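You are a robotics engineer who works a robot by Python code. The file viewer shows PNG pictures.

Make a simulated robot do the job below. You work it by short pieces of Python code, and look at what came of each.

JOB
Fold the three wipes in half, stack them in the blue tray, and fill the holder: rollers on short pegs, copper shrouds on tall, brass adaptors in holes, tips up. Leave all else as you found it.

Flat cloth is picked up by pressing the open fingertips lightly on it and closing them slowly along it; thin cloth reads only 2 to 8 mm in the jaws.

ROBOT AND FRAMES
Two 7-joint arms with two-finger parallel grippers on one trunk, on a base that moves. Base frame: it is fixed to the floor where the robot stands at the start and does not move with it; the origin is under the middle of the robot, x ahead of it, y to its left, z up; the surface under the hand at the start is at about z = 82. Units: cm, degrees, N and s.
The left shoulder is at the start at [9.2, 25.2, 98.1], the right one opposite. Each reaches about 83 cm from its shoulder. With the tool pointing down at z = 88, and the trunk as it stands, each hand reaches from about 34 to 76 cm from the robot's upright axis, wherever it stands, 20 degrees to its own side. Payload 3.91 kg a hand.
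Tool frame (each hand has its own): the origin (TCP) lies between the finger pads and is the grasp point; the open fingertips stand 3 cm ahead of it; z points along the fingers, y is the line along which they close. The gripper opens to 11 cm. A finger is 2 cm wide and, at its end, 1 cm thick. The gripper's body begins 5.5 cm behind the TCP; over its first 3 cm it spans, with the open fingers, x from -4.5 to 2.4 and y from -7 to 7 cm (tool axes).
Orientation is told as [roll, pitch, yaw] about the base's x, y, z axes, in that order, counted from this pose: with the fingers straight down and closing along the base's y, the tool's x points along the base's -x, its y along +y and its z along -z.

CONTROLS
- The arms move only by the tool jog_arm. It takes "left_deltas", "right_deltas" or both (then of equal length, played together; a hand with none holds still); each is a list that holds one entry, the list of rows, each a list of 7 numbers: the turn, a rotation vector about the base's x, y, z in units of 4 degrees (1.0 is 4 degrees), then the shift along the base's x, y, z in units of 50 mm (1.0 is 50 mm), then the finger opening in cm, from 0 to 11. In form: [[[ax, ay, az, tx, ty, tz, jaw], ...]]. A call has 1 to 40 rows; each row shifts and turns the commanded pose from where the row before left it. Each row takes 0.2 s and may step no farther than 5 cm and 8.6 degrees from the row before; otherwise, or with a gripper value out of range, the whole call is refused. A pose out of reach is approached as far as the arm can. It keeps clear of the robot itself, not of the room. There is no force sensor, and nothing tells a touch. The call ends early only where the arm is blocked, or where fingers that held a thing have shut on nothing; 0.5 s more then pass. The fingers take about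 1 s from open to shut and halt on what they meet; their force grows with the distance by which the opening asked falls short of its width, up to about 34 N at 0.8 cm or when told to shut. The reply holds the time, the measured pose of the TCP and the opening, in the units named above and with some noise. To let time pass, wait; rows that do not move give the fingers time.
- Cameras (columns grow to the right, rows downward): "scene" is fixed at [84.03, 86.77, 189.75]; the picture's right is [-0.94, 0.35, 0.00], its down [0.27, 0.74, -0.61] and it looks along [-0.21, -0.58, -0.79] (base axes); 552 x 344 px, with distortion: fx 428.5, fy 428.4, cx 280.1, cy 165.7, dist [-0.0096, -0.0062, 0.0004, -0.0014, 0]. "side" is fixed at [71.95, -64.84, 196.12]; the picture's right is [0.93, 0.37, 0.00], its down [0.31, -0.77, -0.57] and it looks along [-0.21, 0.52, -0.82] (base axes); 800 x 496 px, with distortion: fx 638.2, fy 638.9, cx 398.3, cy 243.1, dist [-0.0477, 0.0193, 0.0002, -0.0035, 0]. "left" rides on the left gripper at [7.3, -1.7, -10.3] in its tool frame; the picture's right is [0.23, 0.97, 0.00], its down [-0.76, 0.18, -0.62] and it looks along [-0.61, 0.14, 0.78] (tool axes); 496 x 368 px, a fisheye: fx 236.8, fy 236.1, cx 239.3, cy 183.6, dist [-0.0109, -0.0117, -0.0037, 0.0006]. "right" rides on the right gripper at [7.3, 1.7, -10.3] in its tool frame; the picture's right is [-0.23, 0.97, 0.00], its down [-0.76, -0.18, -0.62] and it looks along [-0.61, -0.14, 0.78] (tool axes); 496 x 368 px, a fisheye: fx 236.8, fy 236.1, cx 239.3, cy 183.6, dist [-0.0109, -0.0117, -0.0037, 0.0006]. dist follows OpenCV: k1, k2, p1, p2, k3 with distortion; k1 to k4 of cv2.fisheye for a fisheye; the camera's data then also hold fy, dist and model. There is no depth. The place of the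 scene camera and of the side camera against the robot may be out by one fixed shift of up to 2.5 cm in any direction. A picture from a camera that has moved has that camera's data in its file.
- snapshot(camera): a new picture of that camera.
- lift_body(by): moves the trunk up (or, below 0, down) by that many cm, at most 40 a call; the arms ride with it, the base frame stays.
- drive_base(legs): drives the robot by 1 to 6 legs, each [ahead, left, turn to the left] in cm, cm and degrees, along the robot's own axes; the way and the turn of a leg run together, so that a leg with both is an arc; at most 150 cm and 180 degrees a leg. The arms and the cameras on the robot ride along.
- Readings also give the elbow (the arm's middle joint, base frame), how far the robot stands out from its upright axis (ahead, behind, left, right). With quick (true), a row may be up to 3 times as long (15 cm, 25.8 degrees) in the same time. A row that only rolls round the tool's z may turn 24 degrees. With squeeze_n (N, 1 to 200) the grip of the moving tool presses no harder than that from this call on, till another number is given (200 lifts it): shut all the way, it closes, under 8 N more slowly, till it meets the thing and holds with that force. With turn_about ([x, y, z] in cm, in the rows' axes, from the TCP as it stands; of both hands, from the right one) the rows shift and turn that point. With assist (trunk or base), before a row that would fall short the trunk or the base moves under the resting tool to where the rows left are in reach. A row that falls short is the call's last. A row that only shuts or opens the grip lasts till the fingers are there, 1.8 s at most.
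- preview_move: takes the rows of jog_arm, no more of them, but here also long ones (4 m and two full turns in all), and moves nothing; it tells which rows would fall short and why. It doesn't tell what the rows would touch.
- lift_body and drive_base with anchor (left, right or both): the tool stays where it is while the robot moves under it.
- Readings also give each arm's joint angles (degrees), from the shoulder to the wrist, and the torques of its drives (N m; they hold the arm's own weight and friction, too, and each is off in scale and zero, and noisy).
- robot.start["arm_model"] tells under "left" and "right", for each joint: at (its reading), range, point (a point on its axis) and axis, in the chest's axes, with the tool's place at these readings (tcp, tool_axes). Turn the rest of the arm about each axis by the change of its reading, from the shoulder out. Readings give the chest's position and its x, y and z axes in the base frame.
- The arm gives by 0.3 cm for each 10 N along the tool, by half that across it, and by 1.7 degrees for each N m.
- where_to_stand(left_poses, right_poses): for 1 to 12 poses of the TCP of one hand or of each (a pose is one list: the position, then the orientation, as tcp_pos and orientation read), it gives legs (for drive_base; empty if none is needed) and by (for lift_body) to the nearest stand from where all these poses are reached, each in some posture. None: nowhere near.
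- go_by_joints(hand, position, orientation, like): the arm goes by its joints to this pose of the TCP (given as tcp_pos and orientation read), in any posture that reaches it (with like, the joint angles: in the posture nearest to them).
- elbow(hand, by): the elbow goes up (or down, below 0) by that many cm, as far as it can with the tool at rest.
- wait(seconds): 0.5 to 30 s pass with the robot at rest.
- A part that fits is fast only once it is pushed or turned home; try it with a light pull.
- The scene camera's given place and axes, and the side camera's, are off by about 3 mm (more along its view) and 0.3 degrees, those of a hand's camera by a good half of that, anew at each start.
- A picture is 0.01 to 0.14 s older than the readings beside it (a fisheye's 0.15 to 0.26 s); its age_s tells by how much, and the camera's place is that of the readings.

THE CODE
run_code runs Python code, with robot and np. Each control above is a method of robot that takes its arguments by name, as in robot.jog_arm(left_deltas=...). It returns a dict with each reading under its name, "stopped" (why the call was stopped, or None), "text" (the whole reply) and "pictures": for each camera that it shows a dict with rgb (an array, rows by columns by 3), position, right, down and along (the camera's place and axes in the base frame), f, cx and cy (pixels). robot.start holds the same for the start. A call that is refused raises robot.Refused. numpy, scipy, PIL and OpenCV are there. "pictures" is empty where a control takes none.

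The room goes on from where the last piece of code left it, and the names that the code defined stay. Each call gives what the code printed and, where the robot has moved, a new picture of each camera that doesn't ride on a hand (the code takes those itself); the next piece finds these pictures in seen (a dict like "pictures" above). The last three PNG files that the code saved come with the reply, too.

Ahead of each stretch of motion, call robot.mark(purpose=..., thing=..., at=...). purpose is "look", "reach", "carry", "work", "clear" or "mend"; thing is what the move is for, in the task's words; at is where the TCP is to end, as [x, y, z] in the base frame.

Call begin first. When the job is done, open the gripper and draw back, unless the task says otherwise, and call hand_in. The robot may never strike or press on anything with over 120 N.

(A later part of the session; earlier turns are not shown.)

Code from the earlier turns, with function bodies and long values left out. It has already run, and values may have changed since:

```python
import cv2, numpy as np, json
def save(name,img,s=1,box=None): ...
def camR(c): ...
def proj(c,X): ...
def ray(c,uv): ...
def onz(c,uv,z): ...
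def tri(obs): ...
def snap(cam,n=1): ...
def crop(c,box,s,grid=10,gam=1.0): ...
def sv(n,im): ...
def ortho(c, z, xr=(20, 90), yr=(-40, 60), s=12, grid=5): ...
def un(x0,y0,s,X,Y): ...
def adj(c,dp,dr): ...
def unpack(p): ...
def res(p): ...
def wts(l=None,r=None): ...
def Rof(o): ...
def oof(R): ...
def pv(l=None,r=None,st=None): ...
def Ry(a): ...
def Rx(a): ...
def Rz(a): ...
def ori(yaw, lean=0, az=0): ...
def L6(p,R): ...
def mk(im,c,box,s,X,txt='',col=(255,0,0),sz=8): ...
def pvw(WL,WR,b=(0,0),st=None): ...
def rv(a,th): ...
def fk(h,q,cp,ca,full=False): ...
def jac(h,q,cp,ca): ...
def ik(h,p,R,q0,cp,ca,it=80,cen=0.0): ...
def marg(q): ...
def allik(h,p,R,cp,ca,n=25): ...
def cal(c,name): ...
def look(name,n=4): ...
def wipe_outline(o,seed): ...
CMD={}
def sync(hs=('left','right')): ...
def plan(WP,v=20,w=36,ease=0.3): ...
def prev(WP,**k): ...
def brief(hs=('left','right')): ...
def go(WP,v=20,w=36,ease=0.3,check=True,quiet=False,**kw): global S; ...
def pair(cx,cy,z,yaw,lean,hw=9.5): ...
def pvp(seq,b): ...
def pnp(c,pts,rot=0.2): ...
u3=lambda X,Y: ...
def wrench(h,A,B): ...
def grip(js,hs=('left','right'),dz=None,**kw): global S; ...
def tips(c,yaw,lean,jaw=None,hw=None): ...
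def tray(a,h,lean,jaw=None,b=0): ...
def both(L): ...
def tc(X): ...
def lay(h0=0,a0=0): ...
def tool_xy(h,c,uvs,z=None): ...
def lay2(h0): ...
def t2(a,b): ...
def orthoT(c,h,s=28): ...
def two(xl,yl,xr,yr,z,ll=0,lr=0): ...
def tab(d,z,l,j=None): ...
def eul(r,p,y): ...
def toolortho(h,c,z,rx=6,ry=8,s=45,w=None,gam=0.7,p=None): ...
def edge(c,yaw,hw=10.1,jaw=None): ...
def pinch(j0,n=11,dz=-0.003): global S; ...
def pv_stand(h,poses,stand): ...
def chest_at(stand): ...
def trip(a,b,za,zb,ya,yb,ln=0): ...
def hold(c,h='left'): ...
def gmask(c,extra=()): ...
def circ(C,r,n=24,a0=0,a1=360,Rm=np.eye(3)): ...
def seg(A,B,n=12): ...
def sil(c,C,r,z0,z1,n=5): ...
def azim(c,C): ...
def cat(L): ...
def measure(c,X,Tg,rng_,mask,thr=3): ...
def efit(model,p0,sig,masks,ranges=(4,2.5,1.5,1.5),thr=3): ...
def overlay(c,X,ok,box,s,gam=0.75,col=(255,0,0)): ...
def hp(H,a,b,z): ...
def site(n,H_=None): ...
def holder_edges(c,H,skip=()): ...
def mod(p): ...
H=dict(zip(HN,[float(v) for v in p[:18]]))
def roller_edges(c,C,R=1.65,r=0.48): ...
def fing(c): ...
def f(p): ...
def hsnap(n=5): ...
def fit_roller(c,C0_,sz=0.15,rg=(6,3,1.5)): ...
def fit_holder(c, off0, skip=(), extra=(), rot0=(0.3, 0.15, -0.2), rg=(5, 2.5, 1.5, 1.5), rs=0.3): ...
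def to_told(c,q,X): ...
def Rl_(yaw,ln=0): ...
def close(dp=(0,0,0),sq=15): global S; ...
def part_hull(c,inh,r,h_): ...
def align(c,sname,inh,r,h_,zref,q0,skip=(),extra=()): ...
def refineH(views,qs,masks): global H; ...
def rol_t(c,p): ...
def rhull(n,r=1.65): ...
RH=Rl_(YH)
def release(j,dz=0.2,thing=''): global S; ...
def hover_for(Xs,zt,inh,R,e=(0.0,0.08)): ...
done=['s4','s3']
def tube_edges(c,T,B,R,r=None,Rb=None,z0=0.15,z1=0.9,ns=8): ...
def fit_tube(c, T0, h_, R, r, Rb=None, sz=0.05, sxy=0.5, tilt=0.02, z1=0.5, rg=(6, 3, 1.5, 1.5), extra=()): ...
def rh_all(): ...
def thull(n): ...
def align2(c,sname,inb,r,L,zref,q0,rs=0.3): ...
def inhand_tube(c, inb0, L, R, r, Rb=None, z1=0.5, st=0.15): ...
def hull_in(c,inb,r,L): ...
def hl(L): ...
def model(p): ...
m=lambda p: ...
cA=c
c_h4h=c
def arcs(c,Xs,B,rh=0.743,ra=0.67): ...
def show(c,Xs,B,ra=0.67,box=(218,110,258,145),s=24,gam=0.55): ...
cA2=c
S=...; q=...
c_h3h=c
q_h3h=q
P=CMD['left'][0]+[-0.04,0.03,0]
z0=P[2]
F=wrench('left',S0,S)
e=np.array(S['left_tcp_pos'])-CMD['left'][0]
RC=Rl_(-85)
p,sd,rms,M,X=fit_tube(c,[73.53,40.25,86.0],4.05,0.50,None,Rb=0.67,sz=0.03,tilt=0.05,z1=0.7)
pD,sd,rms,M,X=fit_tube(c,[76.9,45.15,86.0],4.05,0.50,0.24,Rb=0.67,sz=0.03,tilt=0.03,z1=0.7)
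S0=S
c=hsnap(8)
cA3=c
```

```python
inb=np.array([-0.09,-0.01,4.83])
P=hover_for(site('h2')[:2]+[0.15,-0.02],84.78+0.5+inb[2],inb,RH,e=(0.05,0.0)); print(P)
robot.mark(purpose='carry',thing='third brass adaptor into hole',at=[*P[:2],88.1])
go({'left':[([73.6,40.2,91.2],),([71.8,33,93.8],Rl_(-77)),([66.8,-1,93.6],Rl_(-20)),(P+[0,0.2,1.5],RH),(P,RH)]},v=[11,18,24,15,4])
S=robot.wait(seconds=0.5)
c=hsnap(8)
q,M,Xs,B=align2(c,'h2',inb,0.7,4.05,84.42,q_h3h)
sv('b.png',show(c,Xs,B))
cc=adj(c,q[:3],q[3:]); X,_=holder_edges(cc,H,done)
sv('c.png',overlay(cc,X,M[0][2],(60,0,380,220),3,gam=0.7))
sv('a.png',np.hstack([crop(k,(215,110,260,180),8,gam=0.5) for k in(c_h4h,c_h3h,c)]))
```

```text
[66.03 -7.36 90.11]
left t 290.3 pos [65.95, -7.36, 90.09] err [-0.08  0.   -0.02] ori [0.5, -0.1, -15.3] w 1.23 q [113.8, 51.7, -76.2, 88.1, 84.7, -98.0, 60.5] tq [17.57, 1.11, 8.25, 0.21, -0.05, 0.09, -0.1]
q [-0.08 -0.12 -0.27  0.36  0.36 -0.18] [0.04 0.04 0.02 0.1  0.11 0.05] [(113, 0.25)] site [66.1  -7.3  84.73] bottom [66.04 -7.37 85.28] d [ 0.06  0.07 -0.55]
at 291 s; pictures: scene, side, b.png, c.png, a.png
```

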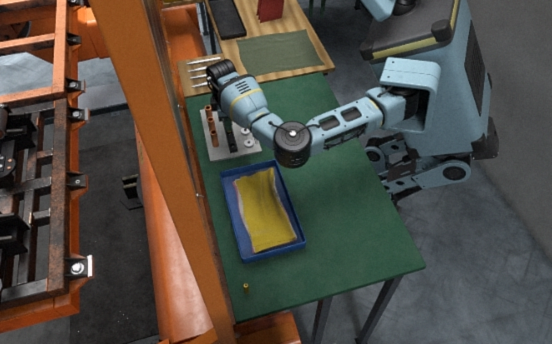

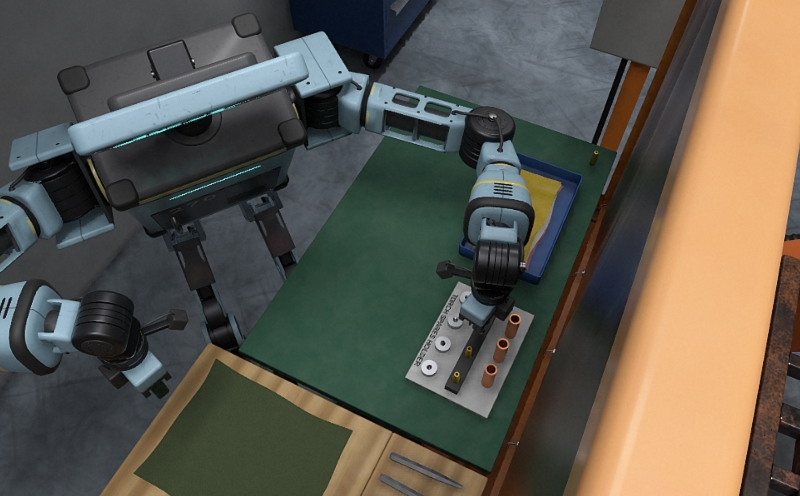

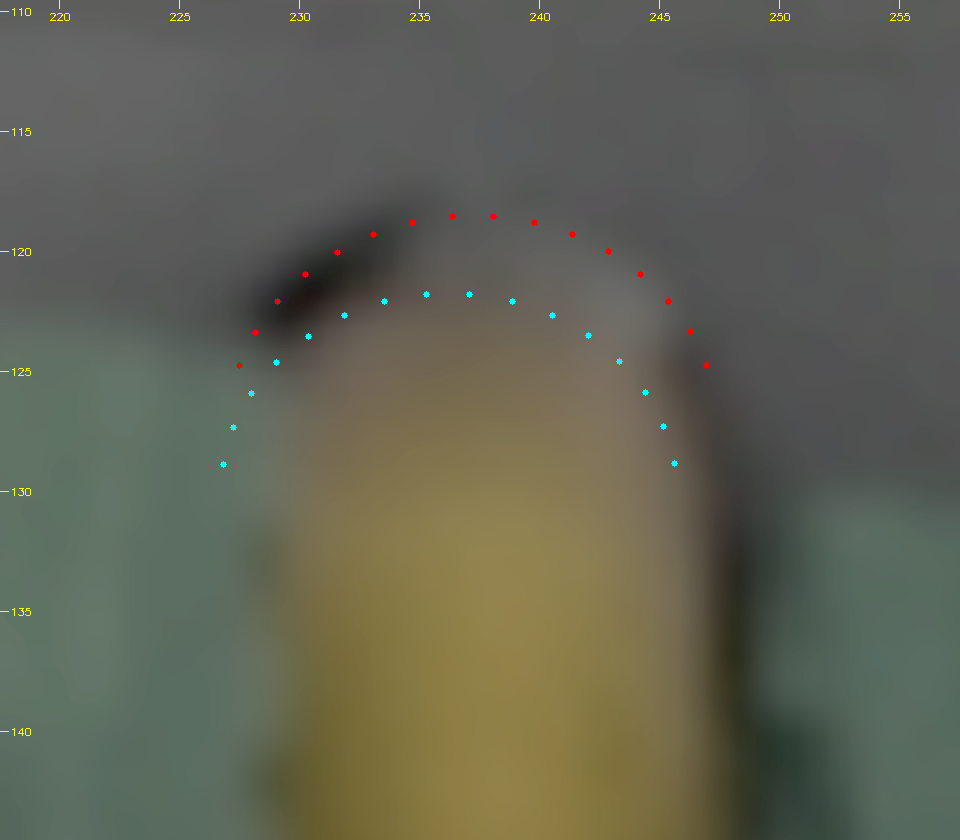

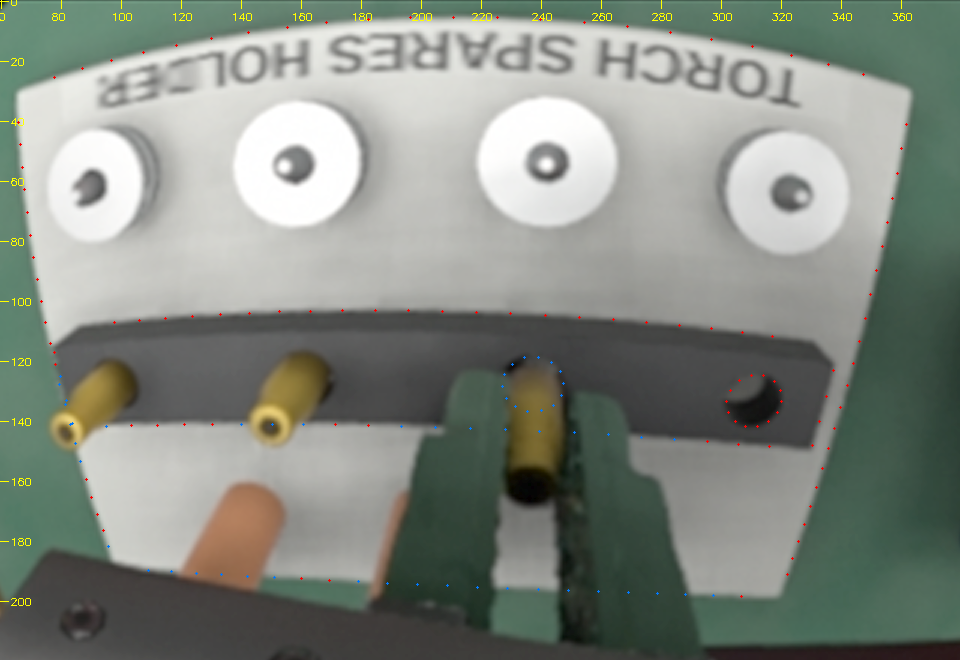

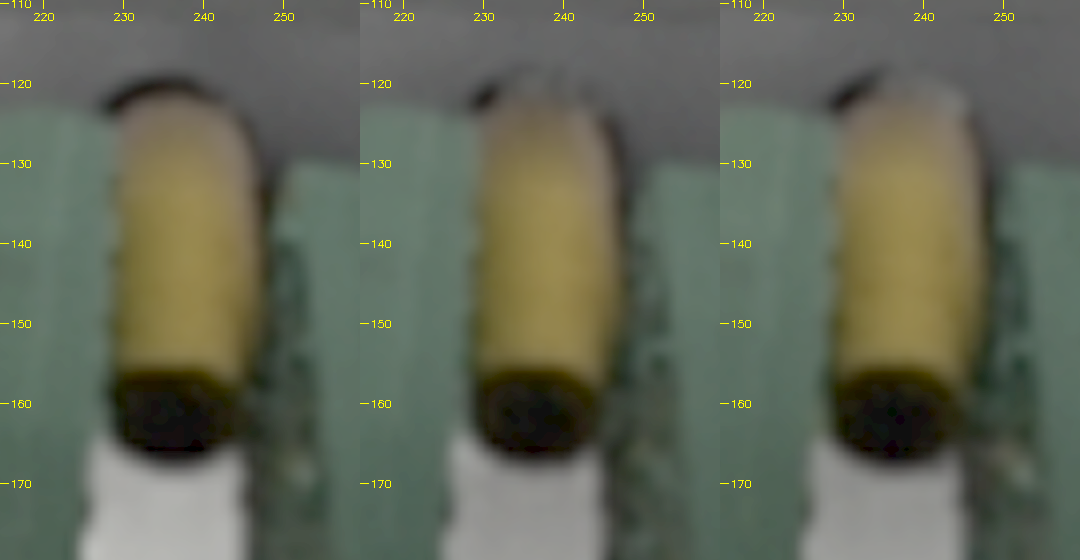

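```python
c_h2h=c;q_h2h=q;S0=S
P=CMD['left'][0]+[0.015,0.03,0]; z0=P[2]
go({'left':[([*P[:2],z0-0.15],),([*P[:2],z0-0.85],)]},v=[1.0,1.3],ease=0.15)
F=wrench('left',S0,S); print(F)
e=np.array(S['left_tcp_pos'])-CMD['left'][0]
c=hsnap(4); sv('a.png',crop(c,(200,100,280,180),11,gam=0.55))
if e[2]<0.1 and np.abs(F[0]).max()<2.8:
    go({'left':[([*P[:2],88.0],)]},v=2); print(wrench('left',S0,S))
    c=hsnap(4); sv('b.png',crop(c,(200,100,280,180),11,gam=0.55))
for ln in(0,8): print(pv([[66,-7.3,92,RH],[75,38,93.5,Rl_(-2,ln)],[76.9,45.2,91,Rl_(-2,ln)],[76.9,45.2,87,Rl_(-2,ln)],[76.9,45.2,92,Rl_(-2,ln)],[66.5,-1.8,92,Rl_(-15,ln)],[66.5,-1.8,88,Rl_(-15,ln)]]))
```

```text
left t 292.1 pos [65.96, -7.34, 89.27] err [-0.09 -0.01  0.01] ori [0.5, -0.1, -15.3] w 1.23 q [112.9, 51.8, -76.3, 88.1, 84.2, -97.1, 60.4] tq [17.22, 1.92, 8.21, 0.42, -0.04, 0.07, -0.07]
(array([ 0.1, -0. ,  0.9]), array([-0.7 ,  0.05, -0.03,  0.1 , -0.04,  0.06,  0.  ]))
left t 293.4 pos [65.96, -7.34, 88.0] err [-0.09 -0.01  0.  ] ori [0.5, -0.1, -15.3] w 1.23 q [111.6, 51.8, -76.5, 88.1, 83.4, -95.8, 60.3] tq [16.36, 1.87, 7.83, 0.57, 0.02, 0.07, -0.08]
(array([ 0.7, -0.2,  2.3]), array([-1.56,  0.  , -0.41,  0.25,  0.02,  0.06, -0.01]))
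every row is in reach
every row is in reach
at 293 s; pictures: scene, side, a.png, b.png
```

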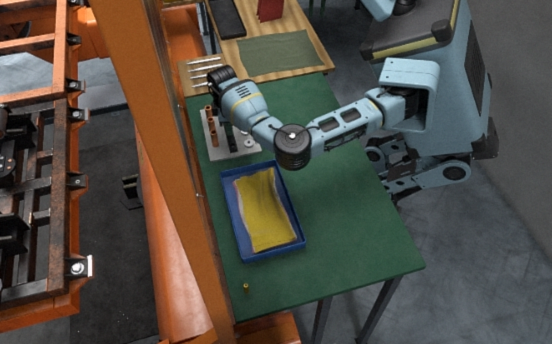

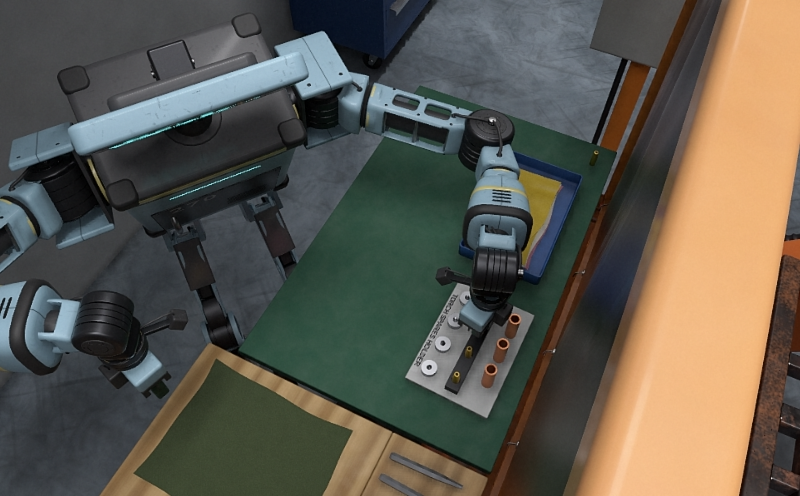

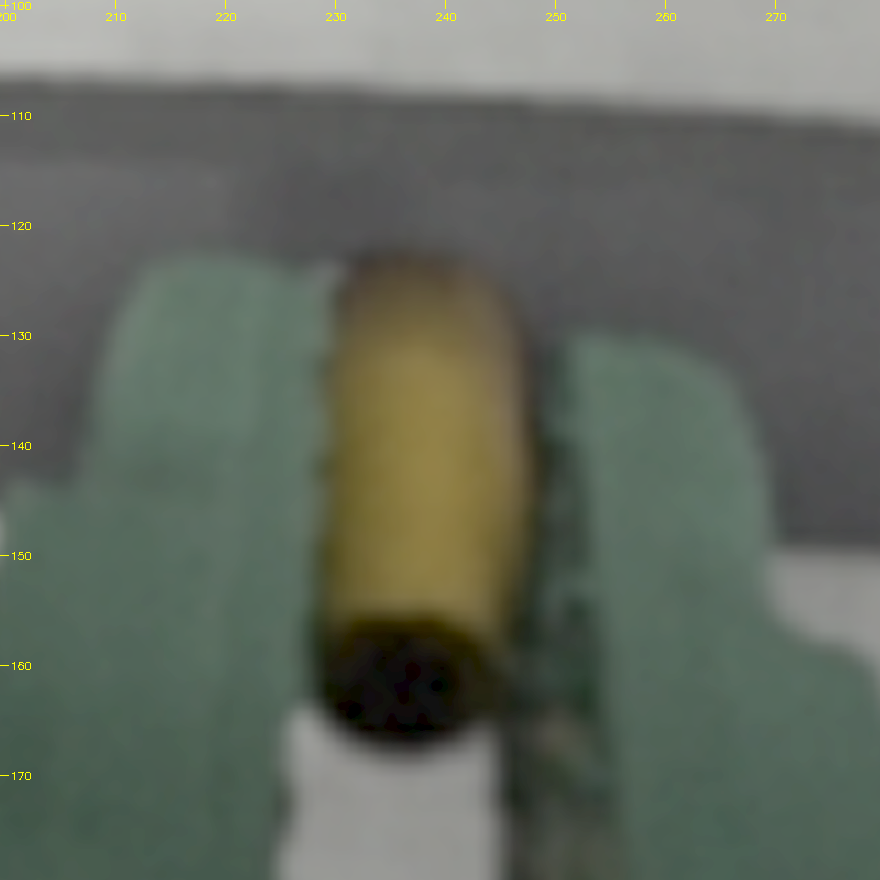

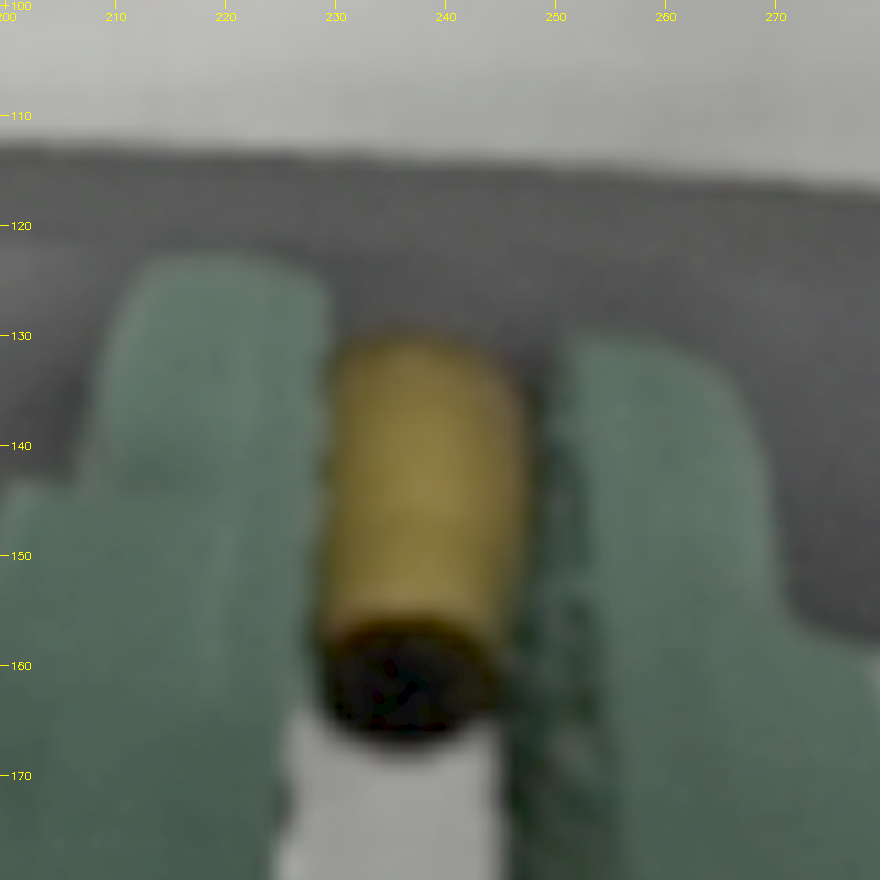

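```python
release(2.8,0.05,'third brass adaptor in hole'); done.append('h2')
RD=Rl_(-2,8)
robot.mark(purpose='reach',thing='fourth brass adaptor',at=[76.5,45.25,87.0])
go({'left':[([66.05,-7.2,91.6],RH,2.8),([67,1.5,94.3],Rl_(-13,1),2.8),([75,37.5,93.3],Rl_(-3,7.5),2.8),([76.4,45.0,91.5],RD,2.8),([76.5,45.27,90.0],RD,2.8)]},v=[11,22,26,18,5])
c=hsnap(5)
p,sd,rms,M,X=fit_tube(c,[76.9,45.2,86.0],4.05,0.50,None,Rb=0.67,sz=0.03,tilt=0.05,z1=0.7)
print(p.round(2),sd.round(2),rms)
sv('b.png',overlay(c,X,M[0][2],(200,85,280,165),11,gam=0.6))
sv('a.png',crop(c,(0,0,496,368),2,grid=50))
```

```text
left t 294.1 pos [65.96, -7.34, 87.98] err [-0.09 -0.01 -0.07] ori [0.5, -0.1, -14.9] w 2.83 q [111.6, 51.8, -76.5, 88.1, 83.4, -95.8, 60.8] tq [17.1, 1.68, 8.07, 0.28, -0.03, 0.01, -0.08]
left t 298.3 pos [76.45, 45.25, 89.94] err [-0.05 -0.02 -0.06] ori [0.1, -7.8, -2.1] w 2.83 q [110.5, 97.6, -79.3, 60.0, 91.1, -82.7, 0.9] tq [3.72, 4.77, 6.89, -0.32, -0.04, 0.21, -0.03]
[76.92 45.2  85.97  0.03  0.04] [0.02 0.01 0.03 0.02 0.01] [(49, 0.28)]
at 298 s; pictures: scene, side, b.png, a.png
```

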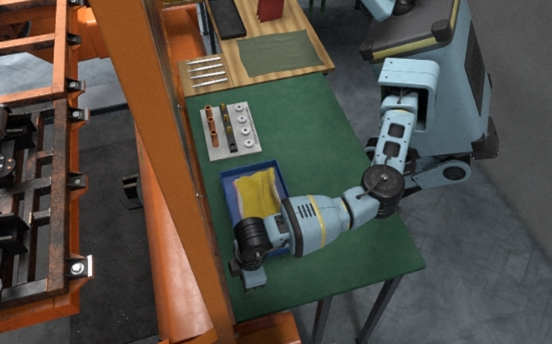

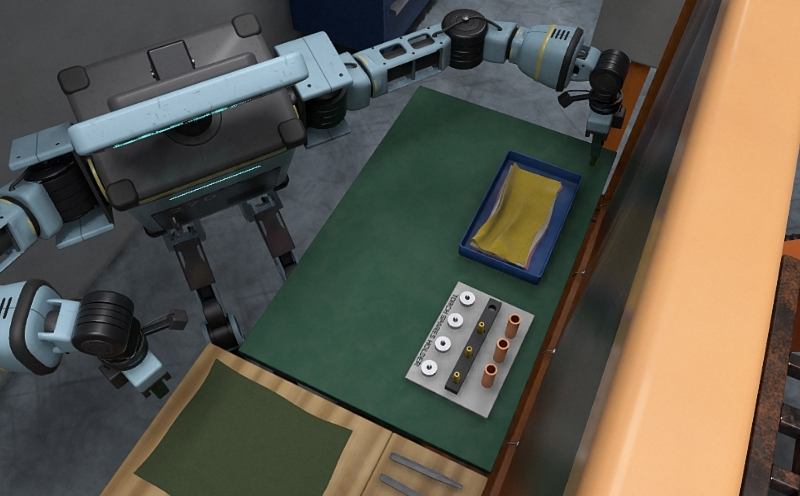

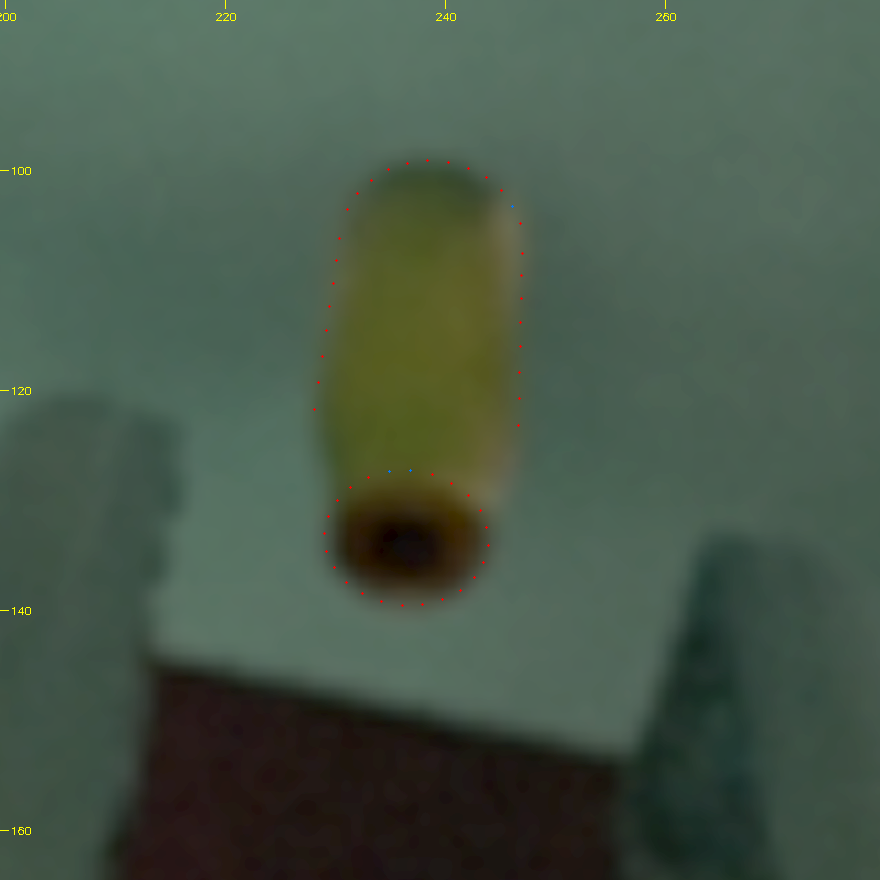

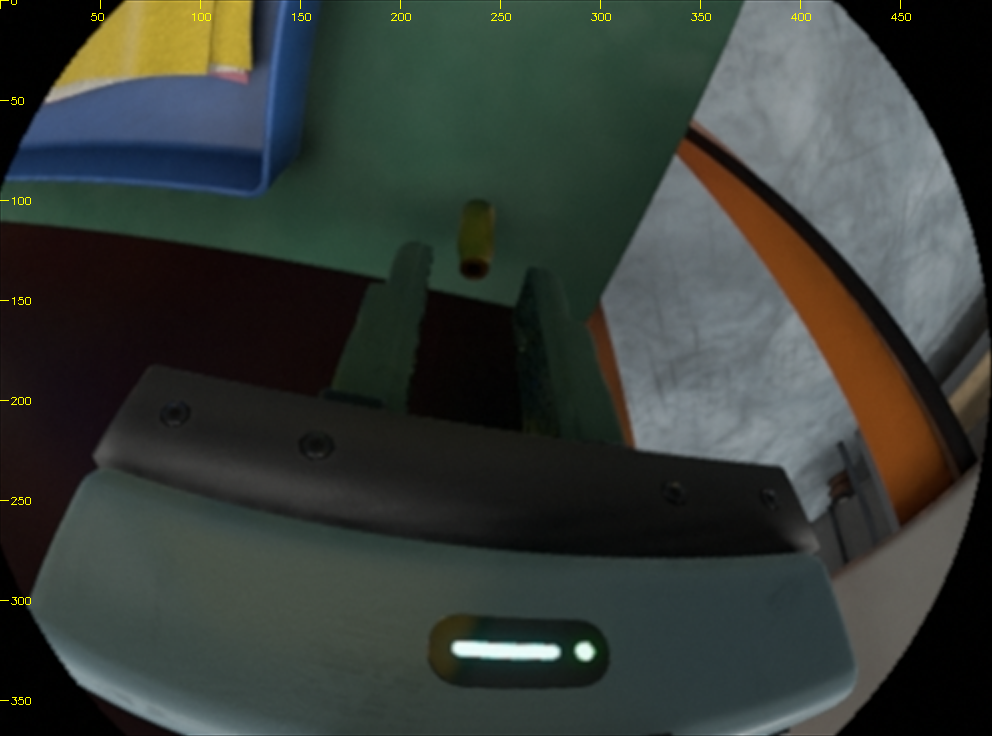

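```python
S0=S
go({'left':[([76.54,45.25,87.05],)]},v=5)
print(wrench('left',S0,S))
if abs(S['left_tcp_pos'][2]-87.05)<0.15:
    close(np.zeros(3),15)
c=hsnap(8); cA4=c
def fit_ad(c,B0,up,L=4.05):
    ones=np.ones((368,496),np.uint8)
    def m(p):
        B=np.array([p[0],p[1],B0[2]]); T=B+up*L+[p[2],p[3],0]; a=azim(c,B)
        return [(c,*cat([circ(B,0.67,14,a-45,a+70),circ(T,0.49,8,a-45,a+45),circ(T,0.49,8,a+130,a+230)]))]
    p,sd,rms,M=efit(m,[B0[0],B0[1],0,0],[.3,.1,.05,.03],[ones],(4,2,1.5),thr=1.5)
    return p,sd,rms,M,m(p)[0][1]
for k,zb in((cA,82.29),(c_h4h,85.32),(cA3,82.07),(cA4,82.07)):
    B0=k['p']+k['R']@np.array([-0.1,0,2.3]); B0[2]=zb
    p,sd,rms,M,X=fit_ad(k,B0,np.array([0,0,1.])); ib=k['R'].T@(np.array([p[0],p[1],zb])-k['p'])
    print(p.round(2),sd.round(2),rms,ib.round(2))
sv('b.png',overlay(c,X,M[0][2],(205,100,275,180),11,gam=0.55))
```

```text
left t 299.6 pos [76.47, 45.27, 87.01] err [-0.07  0.02 -0.04] ori [0.2, -7.8, -2.1] w 2.83 q [108.0, 97.4, -83.4, 59.8, 94.6, -77.2, 0.7] tq [3.92, 5.01, 6.91, -1.06, -0.02, 0.17, -0.07]
(array([-1. , -1.1, -0.2]), array([ 0.2 ,  0.24,  0.02, -0.74,  0.02, -0.04, -0.04]))
left t 301.3 pos [76.47, 45.27, 87.0] err [-0.07  0.02 -0.05] ori [0.1, -7.8, -2.1] w 1.2 q [108.0, 97.4, -83.4, 59.8, 94.7, -77.2, 0.7] tq [4.1, 5.1, 6.91, -1.2, -0.06, 0.13, -0.07]
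[61.44  5.33 -0.02  0.01] [0.01 0.02 0.01 0.02] [(27, 0.16)] [-0.08 -0.03  4.84]
[ 64.83 -18.49  -0.     0.  ] [0.01 0.01 0.01 0.02] [(29, 0.14)] [-0.1  -0.04  4.81]
[73.76 40.24 -0.04 -0.05] [0.01 0.01 0.02 0.01] [(30, 0.31)] [-0.08  0.11  4.83]
[76.96 45.25  0.05 -0.02] [0.01 0.01 0.01 0.02] [(26, 0.15)] [ 0.18 -0.01  4.95]
at 301 s; pictures: scene, side, b.png
```

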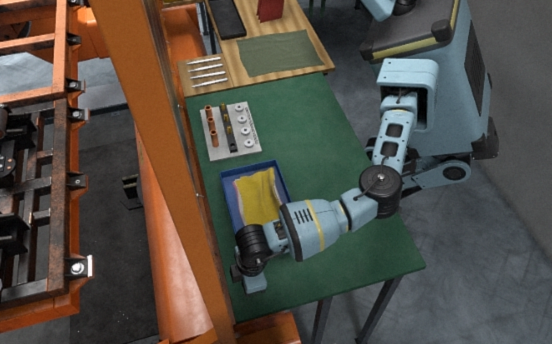

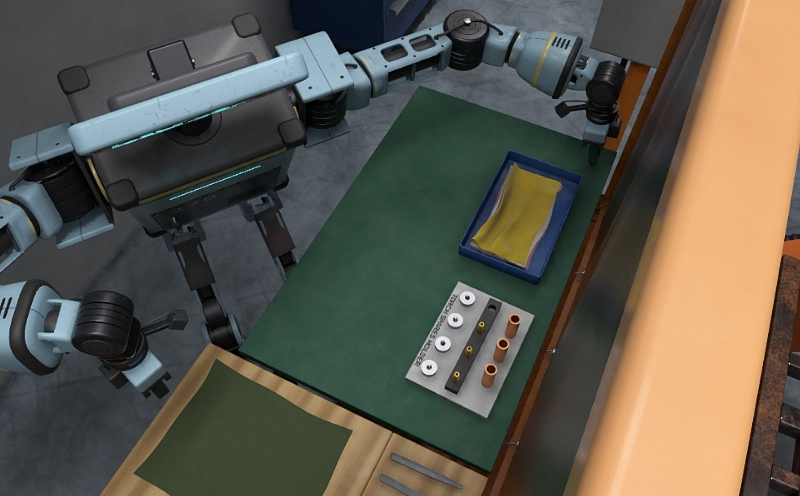

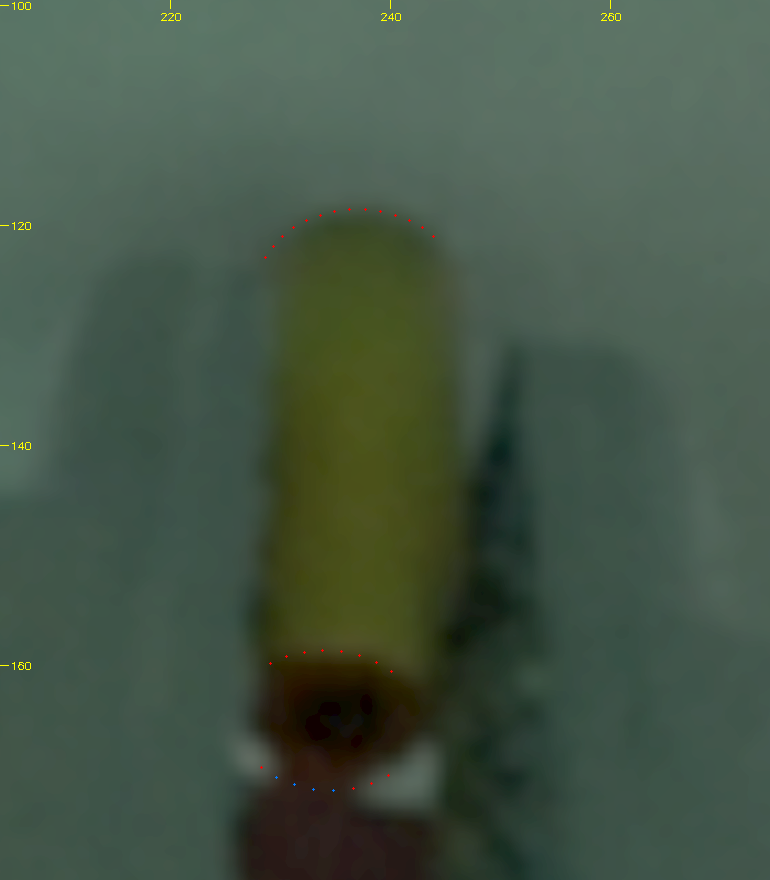

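```python
inb=np.array([0.18,-0.02,4.95]); RH2=Rl_(-15,7.85)
zt=84.76+0.48-(RH2@inb)[2]
P=hover_for(site('h1')[:2]+[0.15,-0.02],zt,inb,RH2,e=(0.07,0.0)); print(P)
robot.mark(purpose='carry',thing='fourth brass adaptor into hole',at=[*P[:2],88.15])
go({'left':[([76.4,45.1,91.2],),([74.5,37.5,93.8],Rl_(-3,8)),([67.3,5,93.6],Rl_(-13,7.9)),(P+[0,0.2,1.5],RH2),(P,RH2)]},v=[11,18,24,15,4])
S=robot.wait(seconds=0.5)
c=hsnap(8)
q,M,Xs,B=align2(c,'h1',inb,0.9,4.05,84.42,q_h2h)
p,sd,rms,M2,X2=fit_ad(c,B,np.array([0,0,1.])); print(p.round(2),sd.round(2),rms,(c['R'].T@(np.array([p[0],p[1],B[2]])-c['p'])).round(2))
sv('b.png',show(c,Xs,B,box=(218,105,258,140)))
cc=adj(c,q[:3],q[3:]); X,_=holder_edges(cc,H,done)
sv('c.png',overlay(cc,X,M[0][2],(20,0,340,220),3,gam=0.7))
```

```text
[66.24 -1.67 90.17]
left t 305.6 pos [66.18, -1.71, 90.13] err [-0.06 -0.04 -0.04] ori [0.1, -7.7, -15.1] w 1.2 q [112.5, 63.6, -76.0, 101.1, 80.4, -93.1, 61.6] tq [14.76, 2.22, 8.55, 0.02, -0.11, 0.02, -0.09]
q [-0.13 -0.17 -0.17  0.52  0.32 -0.05] [0.04 0.05 0.04 0.12 0.12 0.06] [(76, 0.13)] site [66.72 -1.73 84.65] bottom [66.65 -1.82 85.23] d [ 0.07  0.09 -0.58]
[66.65 -1.78  0.03 -0.01] [0.01 0.02 0.02 0.02] [(30, 0.36)] [0.19 0.02 4.95]
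at 306 s; pictures: scene, side, b.png, c.png
```

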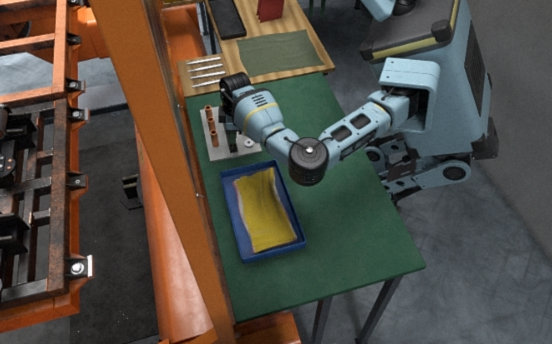

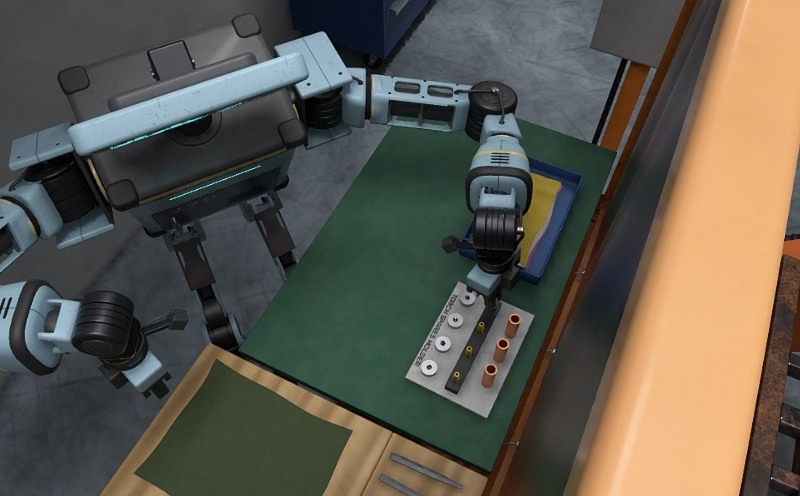

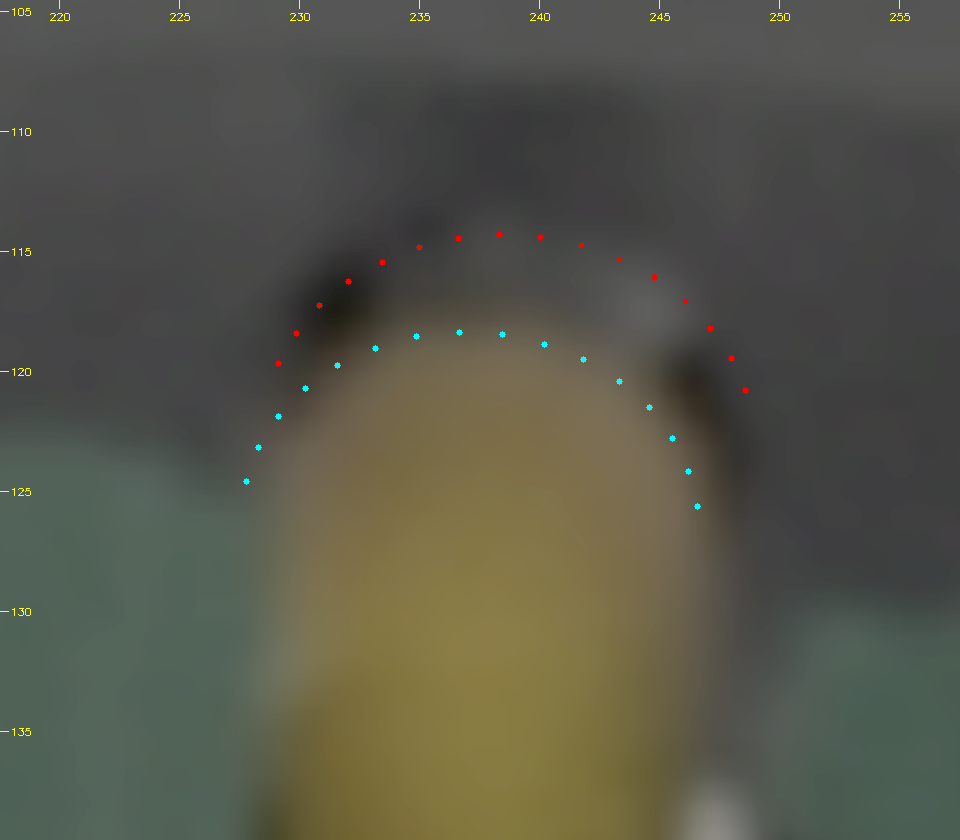

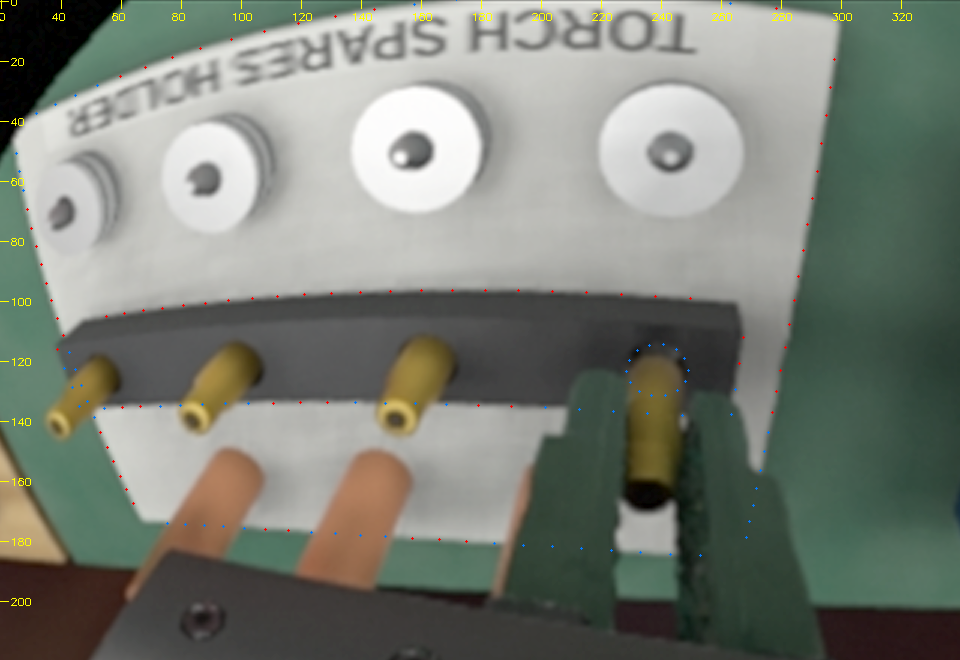

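```python
c_h1h=c;q_h1h=q;S0=S
P=CMD['left'][0]+[0.04,0.05,0]; z0=P[2]
go({'left':[([*P[:2],z0-0.15],),([*P[:2],z0-0.88],)]},v=[0.9,1.3],ease=0.15)
F=wrench('left',S0,S); print(F)
e=np.array(S['left_tcp_pos'])-CMD['left'][0]
c=hsnap(4); sv('a.png',crop(c,(200,100,280,180),11,gam=0.55))
if e[2]<0.1 and np.abs(F[0]).max()<2.8:
    go({'left':[([*P[:2],88.0],)]},v=2); print(wrench('left',S0,S))
    c=hsnap(4); sv('b.png',crop(c,(200,100,280,180),11,gam=0.55))
```

```text
left t 307.3 pos [66.19, -1.58, 89.31] err [-0.09  0.04  0.02] ori [0.1, -7.7, -15.1] w 1.2 q [111.5, 63.8, -76.2, 101.2, 79.8, -92.1, 61.6] tq [14.53, 2.58, 8.34, 0.31, -0.18, 0.15, -0.06]
(array([ 0.6, -0.6,  0.4]), array([-0.58,  0.28, -0.02,  0.29, -0.04,  0.09,  0.01]))
left t 308.5 pos [66.24, -1.59, 88.11] err [-0.04  0.03  0.11] ori [0.1, -7.7, -15.1] w 1.2 q [110.2, 63.8, -76.5, 101.1, 78.9, -90.7, 61.6] tq [13.15, 2.18, 7.82, 0.06, -0.16, 0.26, -0.09]
(array([-0.2,  0.4,  3.4]), array([-1.96, -0.12, -0.54,  0.04, -0.02,  0.2 , -0.02]))
at 309 s; pictures: scene, side, a.png, b.png
```

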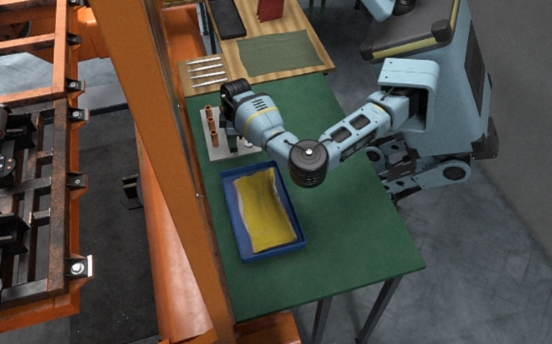

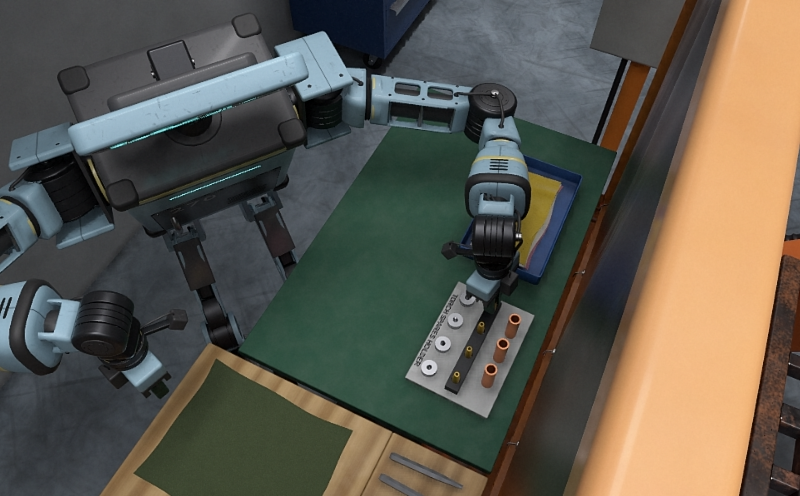

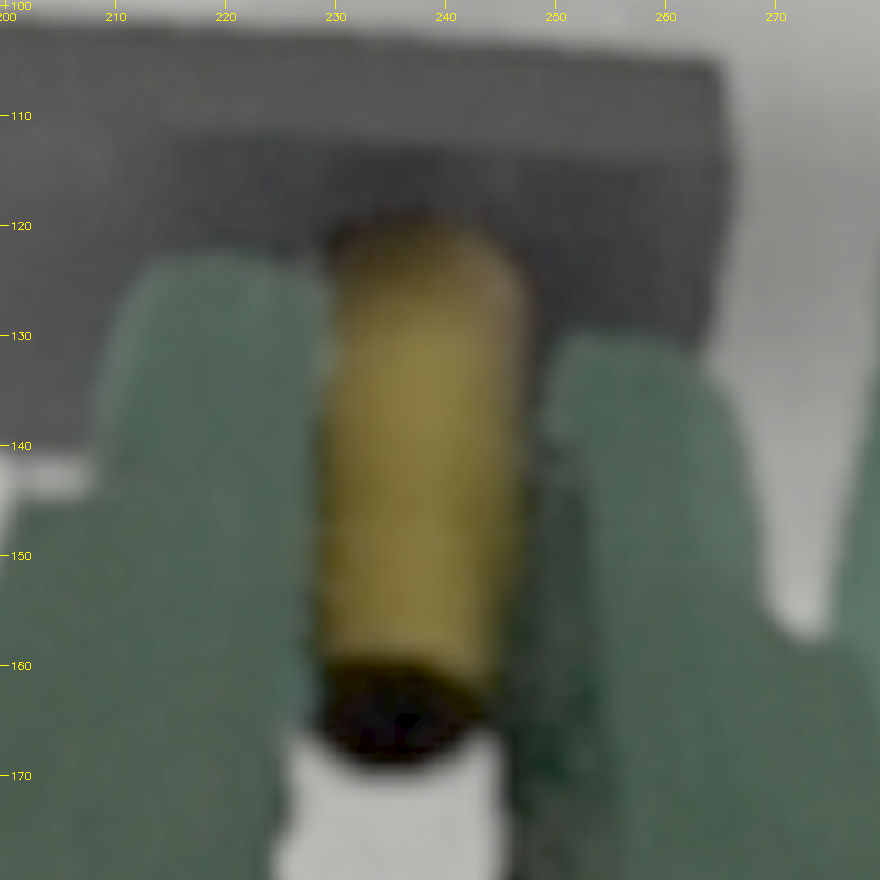

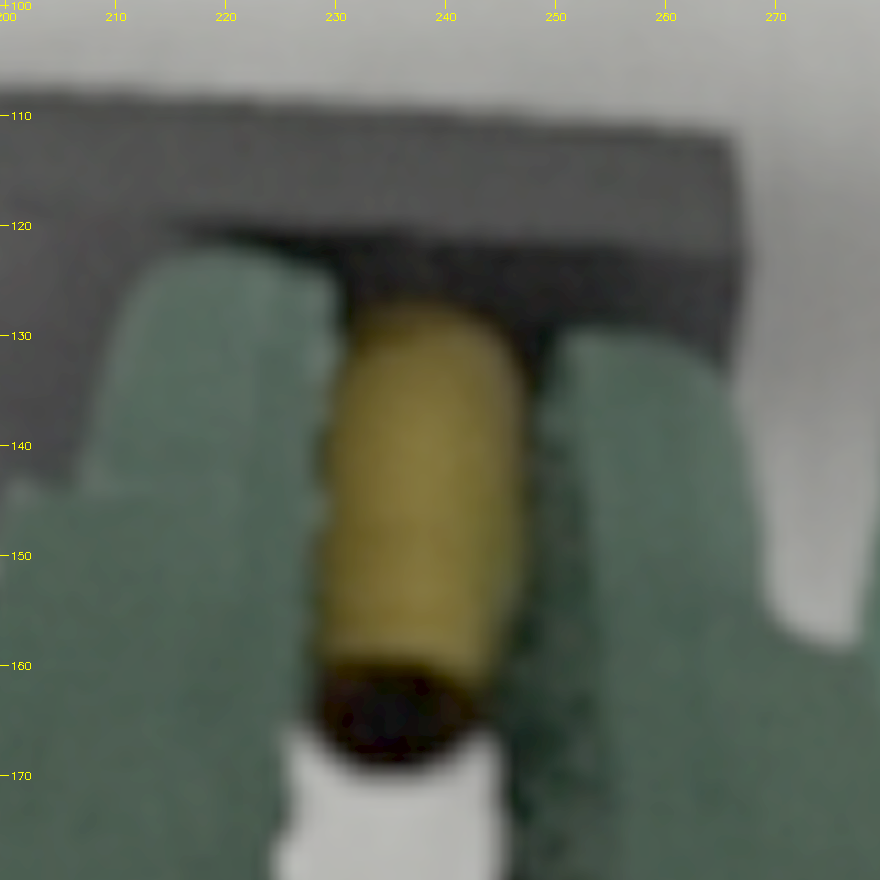

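```python
release(2.8,0.1,'fourth brass adaptor in hole'); done.append('h1')
robot.mark(purpose='clear',thing='filled holder',at=[50,8,104])
go({'left':[([66.1,-1.6,92],RH2,2.8),([61,1.5,98],Rl_(-15,10),5),([50,8,104],Rl_(-15,15),8)]},v=[11,18,20])
cF=hsnap(6)
sv('a.png',crop(cF,(60,20,440,230),3,grid=50,gam=0.8))
sd_=look('side',6); sc_=look('scene',6)
sv('b.png',crop(sd_,(390,130,620,430),4,grid=50,gam=0.8))
sv('c.png',crop(sc_,(170,80,330,280),5,grid=50,gam=0.8))
```

```text
left t 309.0 pos [66.23, -1.59, 88.06] err [-0.05  0.03 -0.04] ori [0.1, -7.7, -15.1] w 2.8 q [110.1, 63.8, -76.5, 101.1, 78.9, -90.7, 61.6] tq [15.09, 2.59, 8.48, 0.09, -0.06, 0.04, -0.09]
left t 311.4 pos [49.87, 8.04, 103.99] err [-0.13  0.04 -0.01] ori [0.6, -15.1, -15.3] w 7.83 q [126.8, 80.3, -60.4, 138.6, 102.0, -111.0, 83.4] tq [7.56, -0.95, 5.72, -3.3, -0.17, -0.04, -0.07]
at 311 s; pictures: scene, side, a.png, b.png, c.png
```

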